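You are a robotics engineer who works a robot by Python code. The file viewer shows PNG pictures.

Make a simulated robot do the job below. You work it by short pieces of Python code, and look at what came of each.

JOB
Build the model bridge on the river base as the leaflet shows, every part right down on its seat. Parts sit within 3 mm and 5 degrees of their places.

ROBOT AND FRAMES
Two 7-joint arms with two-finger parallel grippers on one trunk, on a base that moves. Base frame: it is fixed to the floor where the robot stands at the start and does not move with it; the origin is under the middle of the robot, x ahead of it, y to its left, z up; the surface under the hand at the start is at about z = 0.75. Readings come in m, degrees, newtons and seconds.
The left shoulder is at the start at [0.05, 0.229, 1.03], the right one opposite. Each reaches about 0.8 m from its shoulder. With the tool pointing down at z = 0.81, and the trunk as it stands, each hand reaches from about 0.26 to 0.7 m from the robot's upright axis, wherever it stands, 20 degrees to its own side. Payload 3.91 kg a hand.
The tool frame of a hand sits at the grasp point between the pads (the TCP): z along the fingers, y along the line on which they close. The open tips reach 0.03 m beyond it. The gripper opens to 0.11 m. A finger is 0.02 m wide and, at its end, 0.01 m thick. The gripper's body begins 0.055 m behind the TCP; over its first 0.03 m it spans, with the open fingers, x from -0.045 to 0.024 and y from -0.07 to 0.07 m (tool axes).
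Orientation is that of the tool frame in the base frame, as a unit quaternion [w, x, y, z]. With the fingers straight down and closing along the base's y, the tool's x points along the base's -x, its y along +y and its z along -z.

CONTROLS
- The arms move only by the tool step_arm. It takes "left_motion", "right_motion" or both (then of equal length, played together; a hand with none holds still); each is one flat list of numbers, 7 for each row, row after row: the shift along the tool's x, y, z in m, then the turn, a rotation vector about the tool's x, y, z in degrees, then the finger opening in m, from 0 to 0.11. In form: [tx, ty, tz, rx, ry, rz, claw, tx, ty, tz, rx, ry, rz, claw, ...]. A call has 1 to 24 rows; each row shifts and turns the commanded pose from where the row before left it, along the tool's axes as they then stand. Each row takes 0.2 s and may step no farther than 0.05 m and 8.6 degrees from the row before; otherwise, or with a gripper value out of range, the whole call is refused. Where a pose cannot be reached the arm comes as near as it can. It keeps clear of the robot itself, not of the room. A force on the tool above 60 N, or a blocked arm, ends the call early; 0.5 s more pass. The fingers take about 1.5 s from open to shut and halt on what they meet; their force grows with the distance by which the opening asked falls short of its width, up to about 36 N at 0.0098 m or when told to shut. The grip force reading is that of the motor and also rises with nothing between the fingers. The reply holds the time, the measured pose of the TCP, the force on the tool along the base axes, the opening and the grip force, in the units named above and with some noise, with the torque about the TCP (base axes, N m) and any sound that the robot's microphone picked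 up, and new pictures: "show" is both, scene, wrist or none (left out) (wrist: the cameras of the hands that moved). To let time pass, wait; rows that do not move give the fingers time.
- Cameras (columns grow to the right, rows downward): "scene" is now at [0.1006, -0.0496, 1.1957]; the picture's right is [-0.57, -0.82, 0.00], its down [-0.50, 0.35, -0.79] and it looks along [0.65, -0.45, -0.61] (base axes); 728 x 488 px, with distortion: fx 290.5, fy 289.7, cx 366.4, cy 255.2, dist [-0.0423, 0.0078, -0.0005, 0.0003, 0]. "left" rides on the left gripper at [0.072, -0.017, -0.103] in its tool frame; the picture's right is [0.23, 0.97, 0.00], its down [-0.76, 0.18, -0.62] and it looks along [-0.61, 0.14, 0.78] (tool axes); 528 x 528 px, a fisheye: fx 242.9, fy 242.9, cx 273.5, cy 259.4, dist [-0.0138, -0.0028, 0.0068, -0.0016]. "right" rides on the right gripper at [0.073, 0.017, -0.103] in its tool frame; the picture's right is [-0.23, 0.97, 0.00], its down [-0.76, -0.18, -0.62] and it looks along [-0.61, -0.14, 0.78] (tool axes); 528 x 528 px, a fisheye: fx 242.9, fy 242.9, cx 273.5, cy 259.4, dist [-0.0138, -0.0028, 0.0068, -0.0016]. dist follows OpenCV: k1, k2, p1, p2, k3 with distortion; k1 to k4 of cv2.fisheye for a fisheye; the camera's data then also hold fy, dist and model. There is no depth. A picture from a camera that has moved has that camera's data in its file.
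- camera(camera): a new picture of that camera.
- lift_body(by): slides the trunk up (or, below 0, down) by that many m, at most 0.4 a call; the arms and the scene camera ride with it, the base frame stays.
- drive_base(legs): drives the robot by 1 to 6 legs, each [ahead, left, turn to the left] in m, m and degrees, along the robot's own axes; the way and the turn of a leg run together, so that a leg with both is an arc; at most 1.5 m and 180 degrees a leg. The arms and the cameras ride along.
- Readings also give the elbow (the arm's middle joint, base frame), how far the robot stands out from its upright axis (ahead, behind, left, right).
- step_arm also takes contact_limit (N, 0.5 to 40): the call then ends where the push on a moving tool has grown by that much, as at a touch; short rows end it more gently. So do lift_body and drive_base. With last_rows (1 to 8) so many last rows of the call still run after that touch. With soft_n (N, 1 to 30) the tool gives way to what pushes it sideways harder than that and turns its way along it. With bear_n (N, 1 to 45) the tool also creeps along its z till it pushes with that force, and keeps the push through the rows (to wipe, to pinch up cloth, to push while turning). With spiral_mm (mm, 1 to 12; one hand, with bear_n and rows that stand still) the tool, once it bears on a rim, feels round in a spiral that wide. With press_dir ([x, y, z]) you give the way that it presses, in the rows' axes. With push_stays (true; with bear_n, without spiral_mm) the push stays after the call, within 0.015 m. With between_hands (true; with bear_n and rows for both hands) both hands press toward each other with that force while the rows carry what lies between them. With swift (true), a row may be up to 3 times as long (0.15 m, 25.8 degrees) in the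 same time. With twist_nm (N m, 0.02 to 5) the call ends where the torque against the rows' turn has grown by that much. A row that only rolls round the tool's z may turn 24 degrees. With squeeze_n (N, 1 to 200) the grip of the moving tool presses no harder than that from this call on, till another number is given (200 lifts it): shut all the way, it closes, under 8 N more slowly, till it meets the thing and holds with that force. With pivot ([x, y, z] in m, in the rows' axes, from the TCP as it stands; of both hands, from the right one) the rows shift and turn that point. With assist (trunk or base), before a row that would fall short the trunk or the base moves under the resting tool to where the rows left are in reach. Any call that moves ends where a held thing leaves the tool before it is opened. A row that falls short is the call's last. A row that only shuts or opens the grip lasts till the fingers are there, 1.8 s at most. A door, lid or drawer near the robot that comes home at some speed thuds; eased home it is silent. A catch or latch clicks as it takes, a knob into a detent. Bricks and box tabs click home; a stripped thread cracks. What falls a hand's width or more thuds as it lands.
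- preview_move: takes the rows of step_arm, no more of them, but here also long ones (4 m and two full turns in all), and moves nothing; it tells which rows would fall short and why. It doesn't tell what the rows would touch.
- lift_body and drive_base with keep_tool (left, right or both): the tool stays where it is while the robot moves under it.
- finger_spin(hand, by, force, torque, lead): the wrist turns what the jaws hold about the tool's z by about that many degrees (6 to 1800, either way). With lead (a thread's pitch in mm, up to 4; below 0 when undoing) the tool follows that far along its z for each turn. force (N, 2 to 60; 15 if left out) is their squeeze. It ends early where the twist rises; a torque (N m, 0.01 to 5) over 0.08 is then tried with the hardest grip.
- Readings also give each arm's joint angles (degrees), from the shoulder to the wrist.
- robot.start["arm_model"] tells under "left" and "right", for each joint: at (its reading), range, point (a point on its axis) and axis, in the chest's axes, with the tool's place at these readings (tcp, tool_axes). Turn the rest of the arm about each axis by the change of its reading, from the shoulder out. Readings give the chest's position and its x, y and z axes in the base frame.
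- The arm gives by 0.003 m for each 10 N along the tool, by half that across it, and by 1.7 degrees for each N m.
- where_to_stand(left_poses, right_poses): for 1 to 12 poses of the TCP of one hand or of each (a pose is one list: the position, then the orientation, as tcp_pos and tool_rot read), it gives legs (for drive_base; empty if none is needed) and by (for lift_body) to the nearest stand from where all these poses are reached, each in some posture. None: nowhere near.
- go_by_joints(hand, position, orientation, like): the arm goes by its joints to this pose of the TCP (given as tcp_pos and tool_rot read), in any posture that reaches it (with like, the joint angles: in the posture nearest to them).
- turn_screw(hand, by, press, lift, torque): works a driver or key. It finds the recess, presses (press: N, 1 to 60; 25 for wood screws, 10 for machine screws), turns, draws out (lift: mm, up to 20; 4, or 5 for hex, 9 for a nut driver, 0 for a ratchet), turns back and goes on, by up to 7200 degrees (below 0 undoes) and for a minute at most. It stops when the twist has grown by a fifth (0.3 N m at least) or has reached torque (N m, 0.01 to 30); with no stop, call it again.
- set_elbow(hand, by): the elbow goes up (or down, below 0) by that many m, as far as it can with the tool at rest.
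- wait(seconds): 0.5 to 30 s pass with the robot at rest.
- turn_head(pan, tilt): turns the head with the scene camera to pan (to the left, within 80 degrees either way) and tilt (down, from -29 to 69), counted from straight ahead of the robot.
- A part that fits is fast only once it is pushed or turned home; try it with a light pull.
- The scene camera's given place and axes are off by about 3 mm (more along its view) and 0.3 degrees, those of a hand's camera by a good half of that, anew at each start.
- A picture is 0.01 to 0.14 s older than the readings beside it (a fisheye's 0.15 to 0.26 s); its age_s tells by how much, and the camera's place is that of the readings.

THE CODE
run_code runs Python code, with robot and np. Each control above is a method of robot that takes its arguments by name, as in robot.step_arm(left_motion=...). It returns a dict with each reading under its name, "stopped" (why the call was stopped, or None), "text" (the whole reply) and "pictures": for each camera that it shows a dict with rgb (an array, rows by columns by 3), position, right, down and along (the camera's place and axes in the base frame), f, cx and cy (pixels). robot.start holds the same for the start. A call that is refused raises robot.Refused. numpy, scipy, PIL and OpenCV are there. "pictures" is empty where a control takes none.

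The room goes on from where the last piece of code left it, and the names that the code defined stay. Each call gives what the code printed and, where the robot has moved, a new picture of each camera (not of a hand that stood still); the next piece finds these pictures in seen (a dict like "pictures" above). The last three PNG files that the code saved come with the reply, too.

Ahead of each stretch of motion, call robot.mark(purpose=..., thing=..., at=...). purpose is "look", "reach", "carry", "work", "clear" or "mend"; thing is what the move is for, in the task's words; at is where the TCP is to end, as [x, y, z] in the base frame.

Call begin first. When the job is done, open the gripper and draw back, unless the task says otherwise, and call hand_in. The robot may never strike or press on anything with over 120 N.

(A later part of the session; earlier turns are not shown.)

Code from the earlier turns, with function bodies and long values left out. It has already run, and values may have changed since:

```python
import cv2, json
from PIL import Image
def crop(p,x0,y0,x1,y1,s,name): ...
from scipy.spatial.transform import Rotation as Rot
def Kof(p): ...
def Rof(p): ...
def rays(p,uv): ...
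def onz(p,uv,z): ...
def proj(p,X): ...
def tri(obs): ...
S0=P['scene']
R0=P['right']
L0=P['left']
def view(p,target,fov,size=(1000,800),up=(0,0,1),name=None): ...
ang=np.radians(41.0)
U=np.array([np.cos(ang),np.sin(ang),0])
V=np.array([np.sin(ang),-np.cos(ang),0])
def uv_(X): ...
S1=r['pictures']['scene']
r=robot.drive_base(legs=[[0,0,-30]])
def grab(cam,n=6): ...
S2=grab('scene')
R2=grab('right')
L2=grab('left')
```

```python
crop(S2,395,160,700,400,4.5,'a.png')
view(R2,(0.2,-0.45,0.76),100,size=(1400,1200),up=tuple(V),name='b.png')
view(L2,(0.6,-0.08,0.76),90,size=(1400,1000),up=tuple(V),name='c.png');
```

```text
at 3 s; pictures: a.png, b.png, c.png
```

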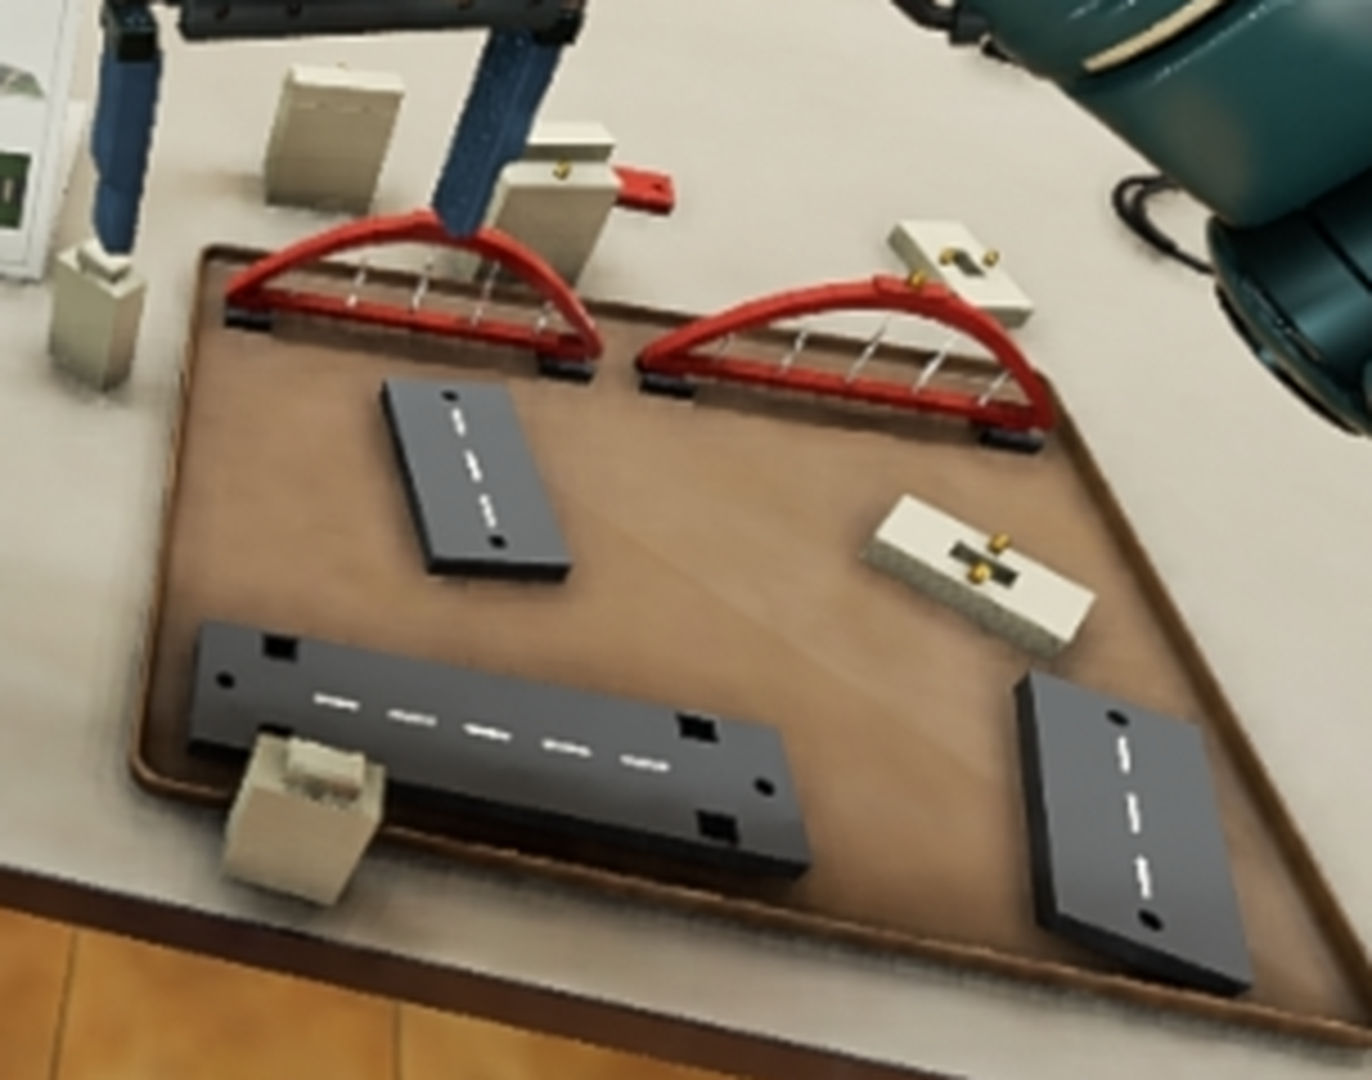

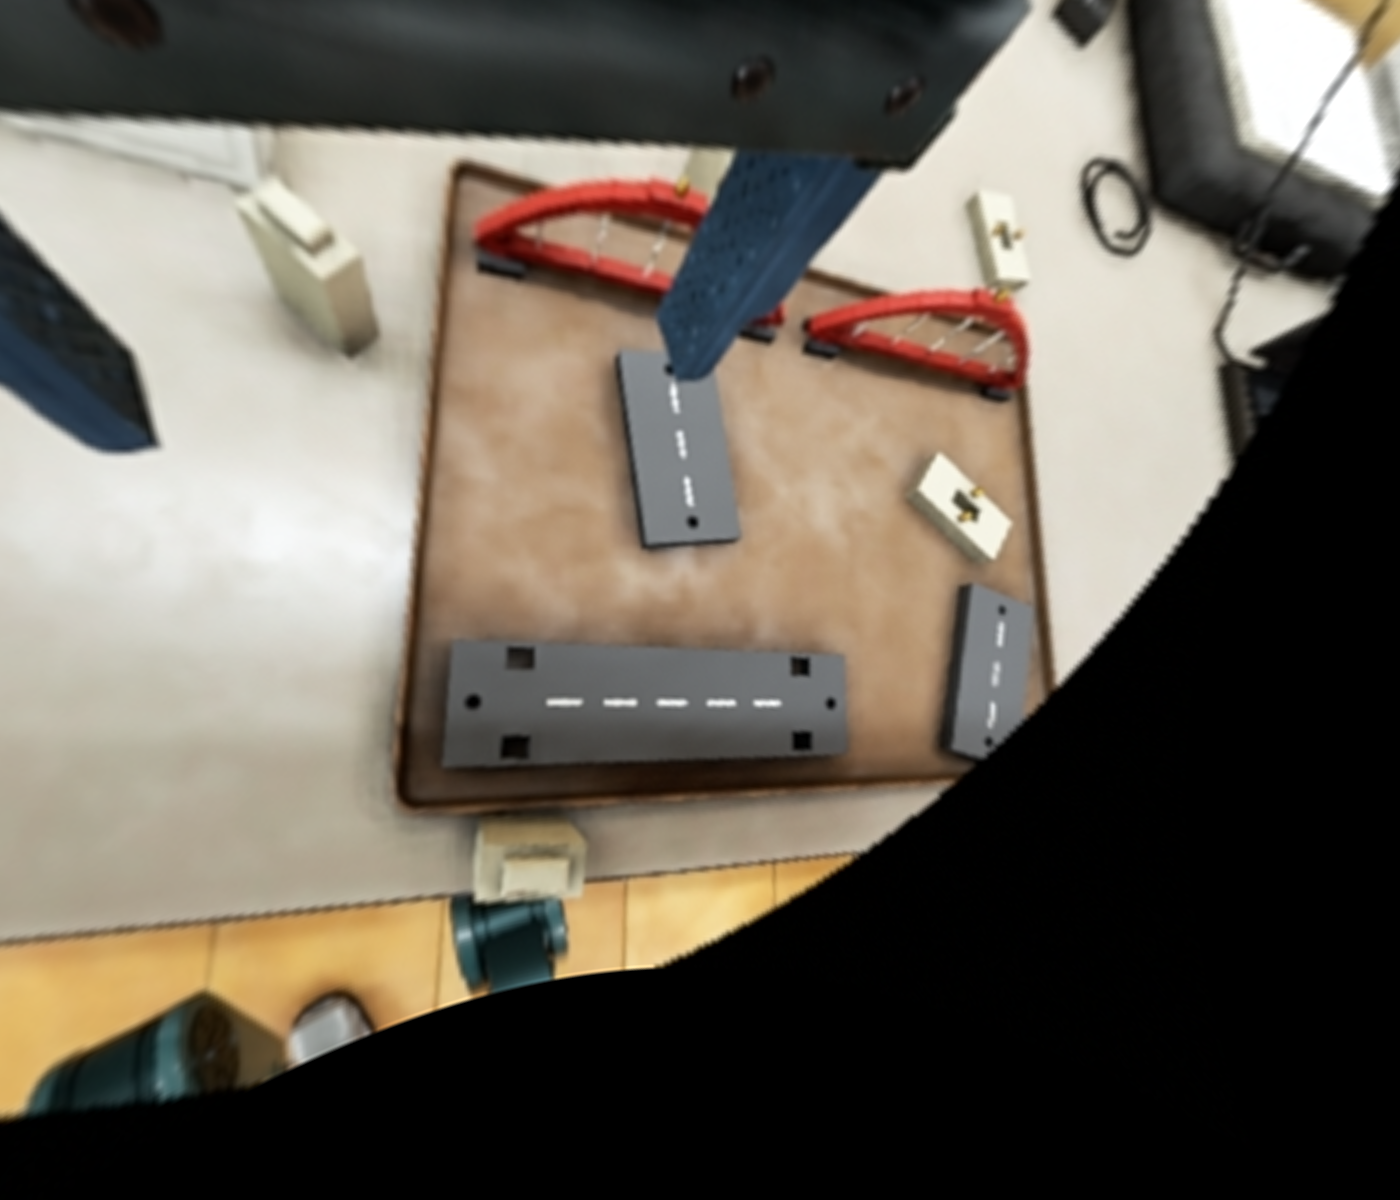

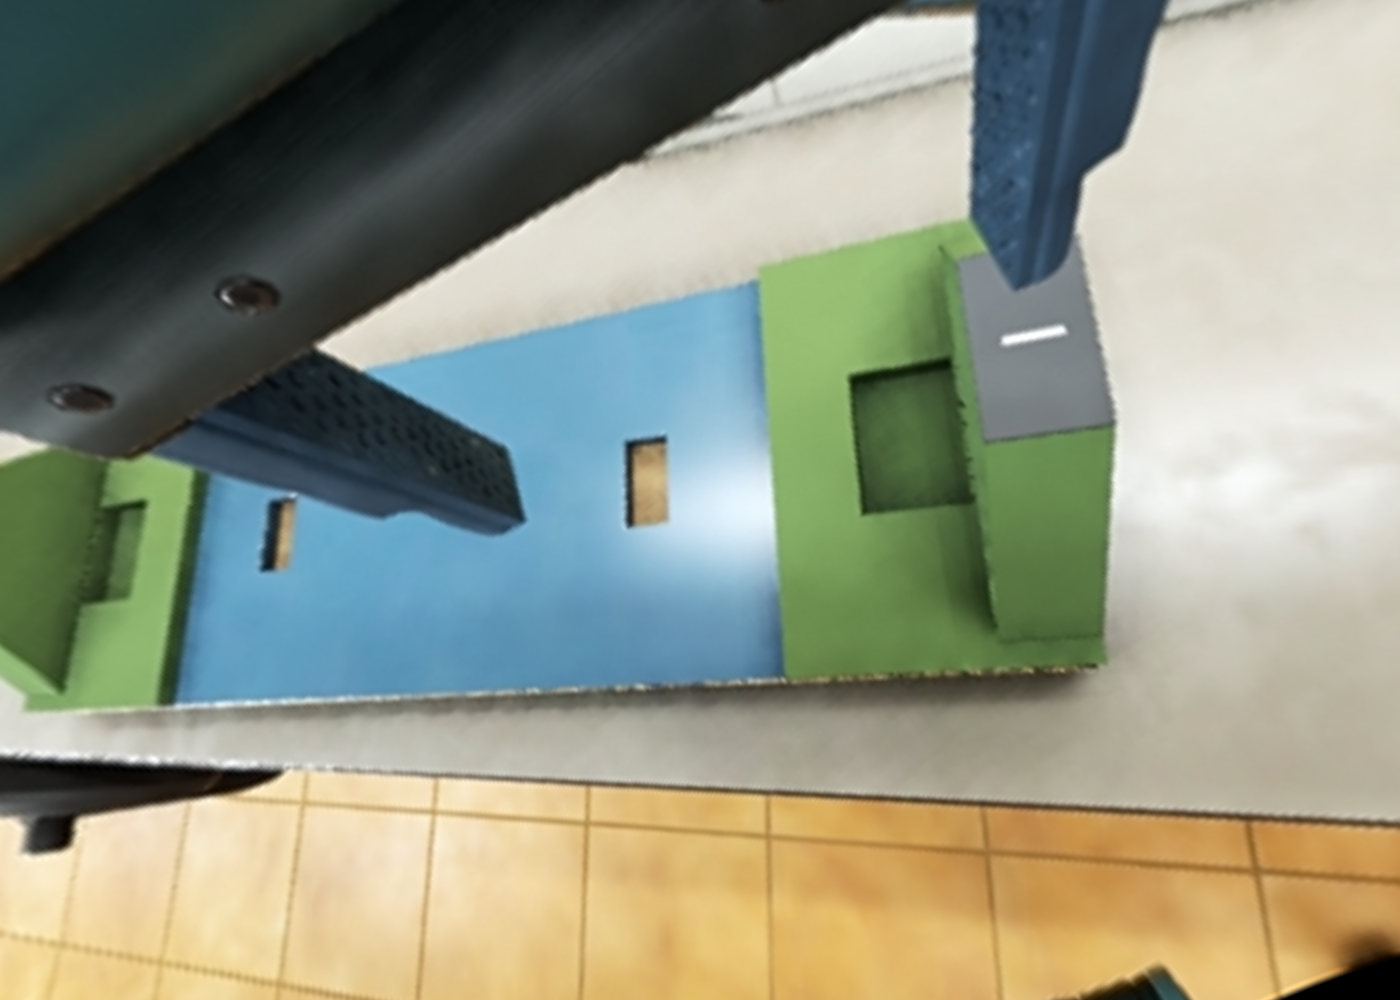

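```python
from PIL import ImageDraw, ImageFont
from scipy.optimize import least_squares
from scipy import ndimage as ndi
RT=np.array([V,U,[0,0,1.]])   # base -> table frame (x into table, y left)
def toT(X): return np.array(X,float)@RT.T
def toB(X): return np.array(X,float)@RT
def TP(p,cam):
    q=dict(p)
    for k in ('position','right','down','along'): q[k]=toT(p[k])
    q['cam']=cam; return q
IM={'S0':TP(S0,'scene'),'S1':TP(S1,'scene'),'S2':TP(S2,'scene'),'R0':TP(R0,'right'),'R2':TP(R2,'right'),'L0':TP(L0,'left'),'L2':TP(L2,'left')}
CAL={c:np.zeros(6) for c in ('scene','left','right')}
def C(n,cal=None):
    p=IM[n] if isinstance(n,str) else n
    e=(cal or CAL)[p['cam']]; R=Rof(p); q=dict(p)
    q['position']=p['position']+R@e[:3]; R2_=R@Rot.from_rotvec(e[3:]).as_matrix()
    q['right'],q['down'],q['along']=R2_.T; return q
try: FONT=ImageFont.load_default(size=14)
except: FONT=ImageFont.load_default()
def zoom(n,box,s,segs=None,pts=None,name=None,gain=1,ticks=True,gamma=1):
    p=C(n);x0,y0,x1,y1=[int(round(b)) for b in box]
    xs,ys=np.meshgrid(x0+(np.arange(int((x1-x0)*s))+.5)/s-.5,y0+(np.arange(int((y1-y0)*s))+.5)/s-.5)
    a=cv2.remap(p['rgb'],xs.astype(np.float32),ys.astype(np.float32),cv2.INTER_CUBIC)
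    a=np.clip(255*(a/255.)**gamma*gain,0,255).astype(np.uint8)
    im=Image.fromarray(a);d=ImageDraw.Draw(im)
    f=lambda uv:((uv[0]-x0+.5)*s-.5,(uv[1]-y0+.5)*s-.5)
    if ticks:
        st=10 if s>=4.5 else 20
        for x in range((x0//st+1)*st,x1,st):
            X=f((x,0))[0]; d.line([X,0,X,8],fill=(255,0,255)); d.text((X-12,8),str(x),fill=(255,0,255),font=FONT)
        for y in range((y0//st+1)*st,y1,st):
            Y=f((0,y))[1]; d.line([0,Y,8,Y],fill=(255,0,255)); d.text((10,Y-7),str(y),fill=(255,0,255),font=FONT)
    for sg in (segs or []):
        A,B=np.array(sg[0],float),np.array(sg[1],float)
        uv=proj(p,A+np.linspace(0,1,12)[:,None]*(B-A)); d.line([f(u) for u in uv],fill=sg[2] if len(sg)>2 and isinstance(sg[2],tuple) else (255,0,255),width=1)
    for u in (pts if pts is not None else []):
        X,Y=f(u); d.ellipse([X-1.5,Y-1.5,X+1.5,Y+1.5],fill=(0,255,255))
    if name: im.save(name)
    return im
def around(n,X,rad,px=600,**k):
    p=C(n);X=np.array(X,float)
    uv=proj(p,X+rad*np.r_[np.eye(3),-np.eye(3)]); c=proj(p,X)[0]; h=max(6,int(np.abs(uv-c).max()))
    c=np.round(c); return zoom(n,(c[0]-h,c[1]-h,c[0]+h,c[1]+h),px/(2*h),**k)
def sheet(ims,name,cols=2):
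    w=max(i.width for i in ims);h=max(i.height for i in ims);rows=(len(ims)+cols-1)//cols
    S=Image.new('RGB',(w*min(cols,len(ims)),h*rows))
    for k,i in enumerate(ims): S.paste(i,((k%cols)*w,(k//cols)*h))
    S.save(name)
zoom('L2',(160,70,380,250),6,name='a.png')
zoom('S2',(40,175,330,310),5,name='b.png')
zoom('R0',(225,120,400,290),6,name='c.png');
```

```text
at 3 s; pictures: a.png, b.png, c.png
```

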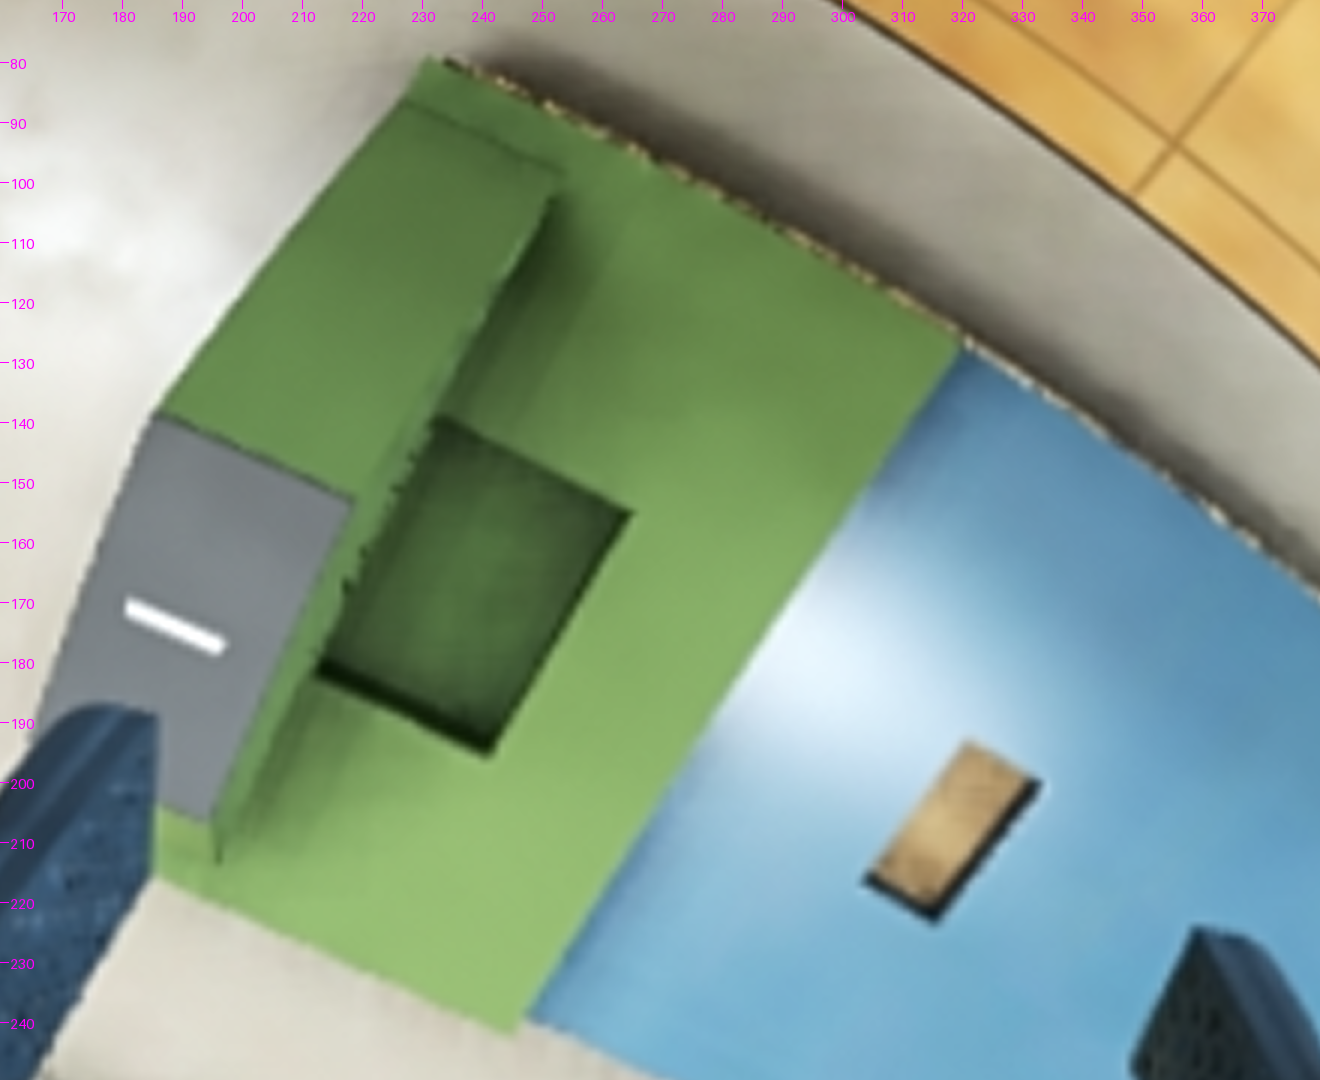

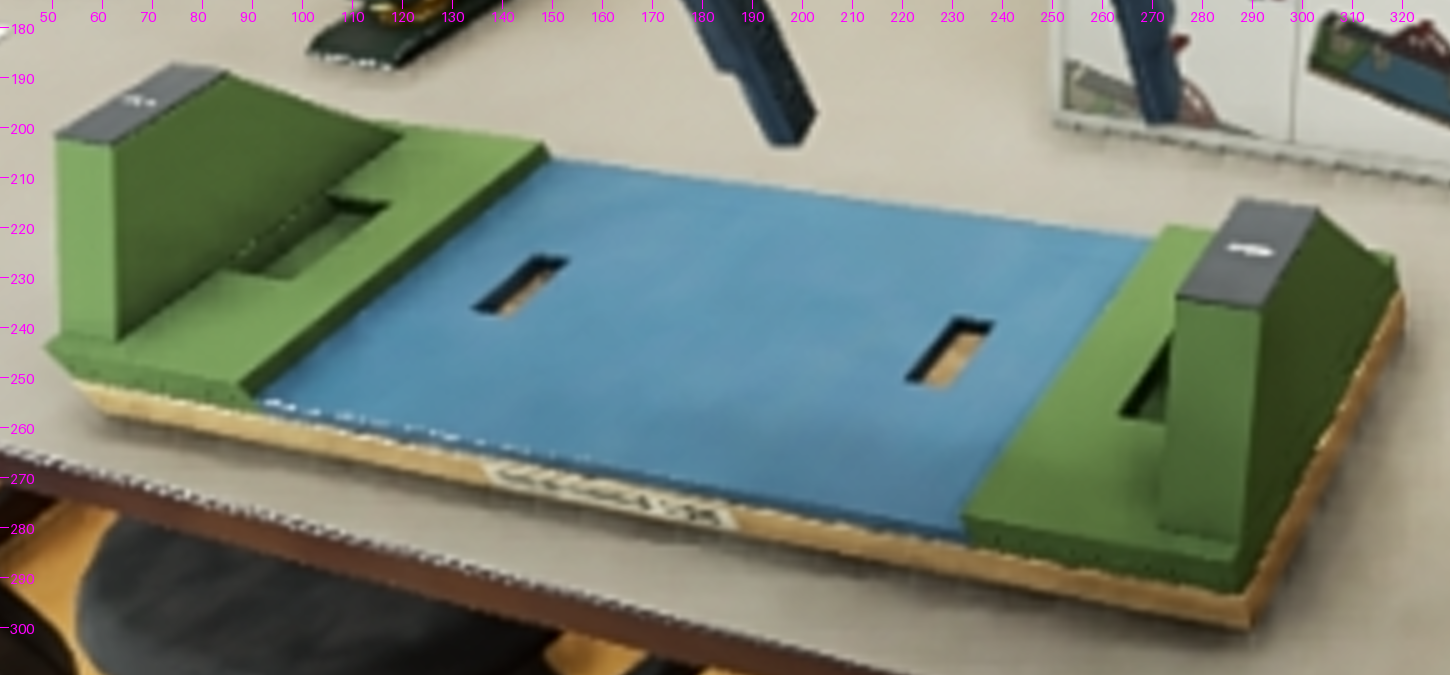

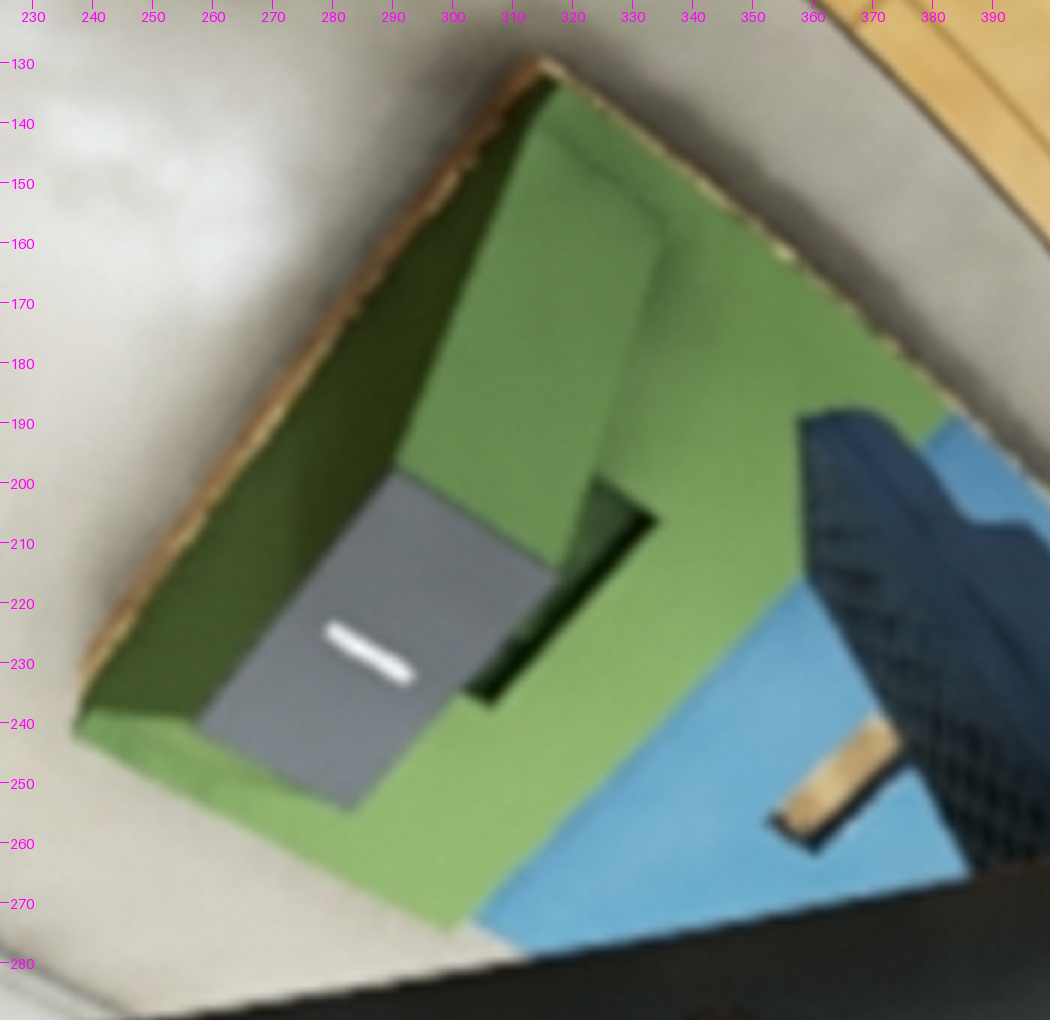

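```python
def zp(x0,y0,s): return lambda X,Y:(x0+(X+.5)/s-.5,y0+(Y+.5)/s-.5)
l=zp(160,70,6);s_=zp(40,175,5);r_=zp(225,120,6)
OB={'rampNO':[('L2',l(157,410)),('S2',s_(1262,309)),('R0',r_(395,466))],
'rampNI':[('L2',l(354,497)),('S2',s_(1176,296)),('R0',r_(560,573))],
'rampFI':[('L2',l(210,823)),('S2',s_(1239,199)),('R0',r_(352,815))],
'rampFO':[('S2',s_(1319,207)),('R0',r_(193,724))],
'pockNI':[('L2',l(634,511)),('S2',s_(1119,415)),('R0',r_(661,519))],
'pockFI':[('L2',l(490,760)),('R0',r_(492,712))],
'bankNR':[('L2',l(962,343)),('S2',s_(961,514))],
'bankFR':[('L2',l(513,1036)),('S2',s_(1168,225)),('R0',r_(450,935))],
'slotNR':[('L2',l(968,738)),('S2',s_(948,389))],
'slotNL':[('L2',l(1043,781)),('S2',s_(903,382))],
'slotFL':[('L2',l(935,927)),('S2',s_(953,316)),('R0',r_(815,857))],
'slotFR':[('L2',l(861,882)),('S2',s_(996,321)),('R0',r_(764,822))]}
for k,o in OB.items():
    X,e=tri([(C(n),uv) for n,uv in o]);print(k,X,np.array(e)*1000)
print(onz(C('L2'),[l(440,413),l(313,675),l(428,58)],0.772))
print('left ramp',onz(C('S2'),[s_(55,133),s_(113,143),s_(229,72),s_(174,64)],0.832))
print('left pocket',onz(C('S2'),[s_(390,203),s_(328,194),s_(283,281),s_(217,272)],0.772))
print('left slot',onz(C('S2'),[s_(470,310),s_(503,315),s_(571,258),s_(537,254)],0.762))
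print(onz(C('S2'),[s_(1251,631)],0.75))
```

```text
rampNO [0.4396 0.2485 0.8542] [0.2004 1.0172 0.8437]
rampNI [0.4383 0.2808 0.8544] [0.5296 1.1814 0.7243]
rampFI [0.4976 0.2843 0.853 ] [0.695  0.4746 0.8902]
rampFO [0.4942 0.2493 0.8579] [0.3871 0.3871]
pockNI [0.4366 0.3228 0.7852] [1.9936 2.5764 0.6361]
pockFI [0.4963 0.3269 0.7834] [0.1634 0.1634]
bankNR [0.3752 0.3539 0.7866] [2.9413 2.9413]
bankFR [0.5585 0.3652 0.7782] [0.663  1.7532 1.1807]
slotNR [0.4436 0.4092 0.772 ] [3.0764 3.0764]
slotNL [0.4416 0.4286 0.7735] [3.0035 3.0035]
slotFL [0.4845 0.4326 0.7719] [2.1543 2.5406 0.5524]
slotFR [0.484  0.4105 0.7739] [2.3567 2.6272 0.3876]
[[0.44   0.2822 0.772 ]
 [0.5032 0.2857 0.772 ]
 [0.3784 0.2438 0.772 ]]
left ramp [[0.4394 0.841  0.832 ]
 [0.4399 0.8062 0.832 ]
 [0.4984 0.8075 0.832 ]
 [0.4976 0.8413 0.832 ]]
left pocket [[0.4907 0.7476 0.772 ]
 [0.489  0.7849 0.772 ]
 [0.4307 0.7475 0.772 ]
 [0.428  0.7846 0.772 ]]
left slot [[0.4439 0.6593 0.762 ]
 [0.4449 0.6415 0.762 ]
 [0.4865 0.6413 0.762 ]
 [0.485  0.6598 0.762 ]]
[[0.3784 0.2444 0.75  ]]
at 3 s; pictures: none, as the robot has not moved
```

```python
q=robot.camera(camera='right'); print(q.keys()); print(q['text'])
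def quatR(q): return Rot.from_quat([q[1],q[2],q[3],q[0]]).as_matrix()
for rd,pp in ((robot.start,{'left':L0,'right':R0}),(r,{'left':L2,'right':R2})):
    for h in ('left','right'):
        Rt=quatR(rd[h+'_tool_rot']);p=pp[h]
        print(h,rd[h+'_tool_rot'],Rt.T@(p['position']-np.array(rd[h+'_tcp_pos'])),(Rt.T@Rof(p)).T.ravel())
print(q['pictures']['right']['position'].tolist(),q['pictures']['right']['right'].tolist())
print([x for x in dir(robot) if not x.startswith('_')])
```

```text
dict_keys(['stopped', 'text', 'taken', 'pictures'])
taken
left [0.0, 0.0, 1.0, 0.0] [ 0.0726 -0.0159 -0.1041] [ 0.2274  0.9738  0.0001 -0.7608  0.1777 -0.6241 -0.6078  0.1419  0.7813]
right [0.0, 0.0, 1.0, 0.0] [ 0.0729  0.0185 -0.1018] [-0.2282  0.9736 -0.001  -0.7613 -0.179  -0.6232 -0.607  -0.1415  0.782 ]
left [0.0, 0.256, 0.967, 0.0] [ 0.0732 -0.0149 -0.1028] [ 0.2261  0.9741 -0.0015 -0.761   0.1757 -0.6245 -0.608   0.1423  0.7811]
right [0.0, 0.257, 0.966, 0.0] [ 0.0741  0.0183 -0.1037] [-0.2275  0.9738  0.0001 -0.7613 -0.1778 -0.6235 -0.6071 -0.142   0.7818]
[0.2534, -0.3325, 1.0577] [0.6813, 0.7319, -0.0001]
['Refused', 'start']
at 3 s; pictures: none, as the robot has not moved
```

```python
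for c,p in (('right',R2),('left',L2),('scene',S2)):
    print(c,seen[c]['position'],p['position'],seen[c]['along'],p['along'],seen[c]['age_s'],np.abs(seen[c]['rgb'].astype(float)-p['rgb']).mean())
print(r['pictures']['scene']['position'],r['pictures']['scene']['along'])
print(S1['position'],S1['along'],S0['position'])
a=robot.camera(camera='left')['pictures']['left']['rgb'].astype(float);b=robot.camera(camera='left')['pictures']['left']['rgb'].astype(float)
print(np.abs(a-b).mean())
AM=robot.start['arm_model']
def fk(h,q):
    m=AM[h];T=np.eye(4)
    for i in range(7):
        R=Rot.from_rotvec(np.array(m['axis'][i])/np.linalg.norm(m['axis'][i])*np.radians(q[i]-m['at'][i])).as_matrix();p=np.array(m['point'][i])
        A=np.eye(4);A[:3,:3]=R;A[:3,3]=p-R@p;T=T@A
    return T[:3,:3]@np.array(m['tcp'])+T[:3,3],T[:3,:3]@np.array(m['tool_axes']).T
for h in ('left','right'):
    p,R=fk(h,r[h+'_joint angles']);print(np.array(r['chest axes']).T@p+r['chest position'],r[h+'_tcp_pos'])
```

```text
right [ 0.2534 -0.3325  1.0577] [ 0.2534 -0.3325  1.0577] [ 0.4563 -0.4249 -0.7818] [ 0.4563 -0.4249 -0.7818] 0.231 4.326317148760331
left [ 0.4677 -0.0878  1.06  ] [ 0.4677 -0.0878  1.06  ] [ 0.5988 -0.1772 -0.7811] [ 0.5988 -0.1772 -0.7811] 0.183 4.910725388353229
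scene [ 0.0927 -0.0609  1.185 ] [ 0.0927 -0.0609  1.185 ] [ 0.5814 -0.4025 -0.7071] [ 0.5814 -0.4025 -0.7071] 0.028 0.8342387632858944
[ 0.0927 -0.0609  1.185 ] [ 0.5814 -0.4025 -0.7071]
[ 0.1115 -0.0071  1.1842] [ 0.7046 -0.0606 -0.7071] [ 0.1006 -0.0496  1.1957]
7.679090861264156
[ 0.5395 -0.1106  0.9574] [0.5387, -0.1111, 0.9572]
[ 0.309  -0.3848  0.9547] [0.3086, -0.3852, 0.954]
at 3 s; pictures: none, as the robot has not moved
```

```python
sheet([zoom('S2',(445,165,555,235),7),zoom('R0',(0,165,135,280),5.5),zoom('L2',(0,150,110,265),5.5),zoom('S0',(400,215,510,295),7)],'a.png')
sheet([zoom('S2',(435,310,495,370),10),zoom('R2',(220,10,285,65),10),zoom('S0',(445,355,505,415),10),zoom('R2',(285,210,345,275),10)],'b.png')
```

```text
at 3 s; pictures: a.png, b.png
```

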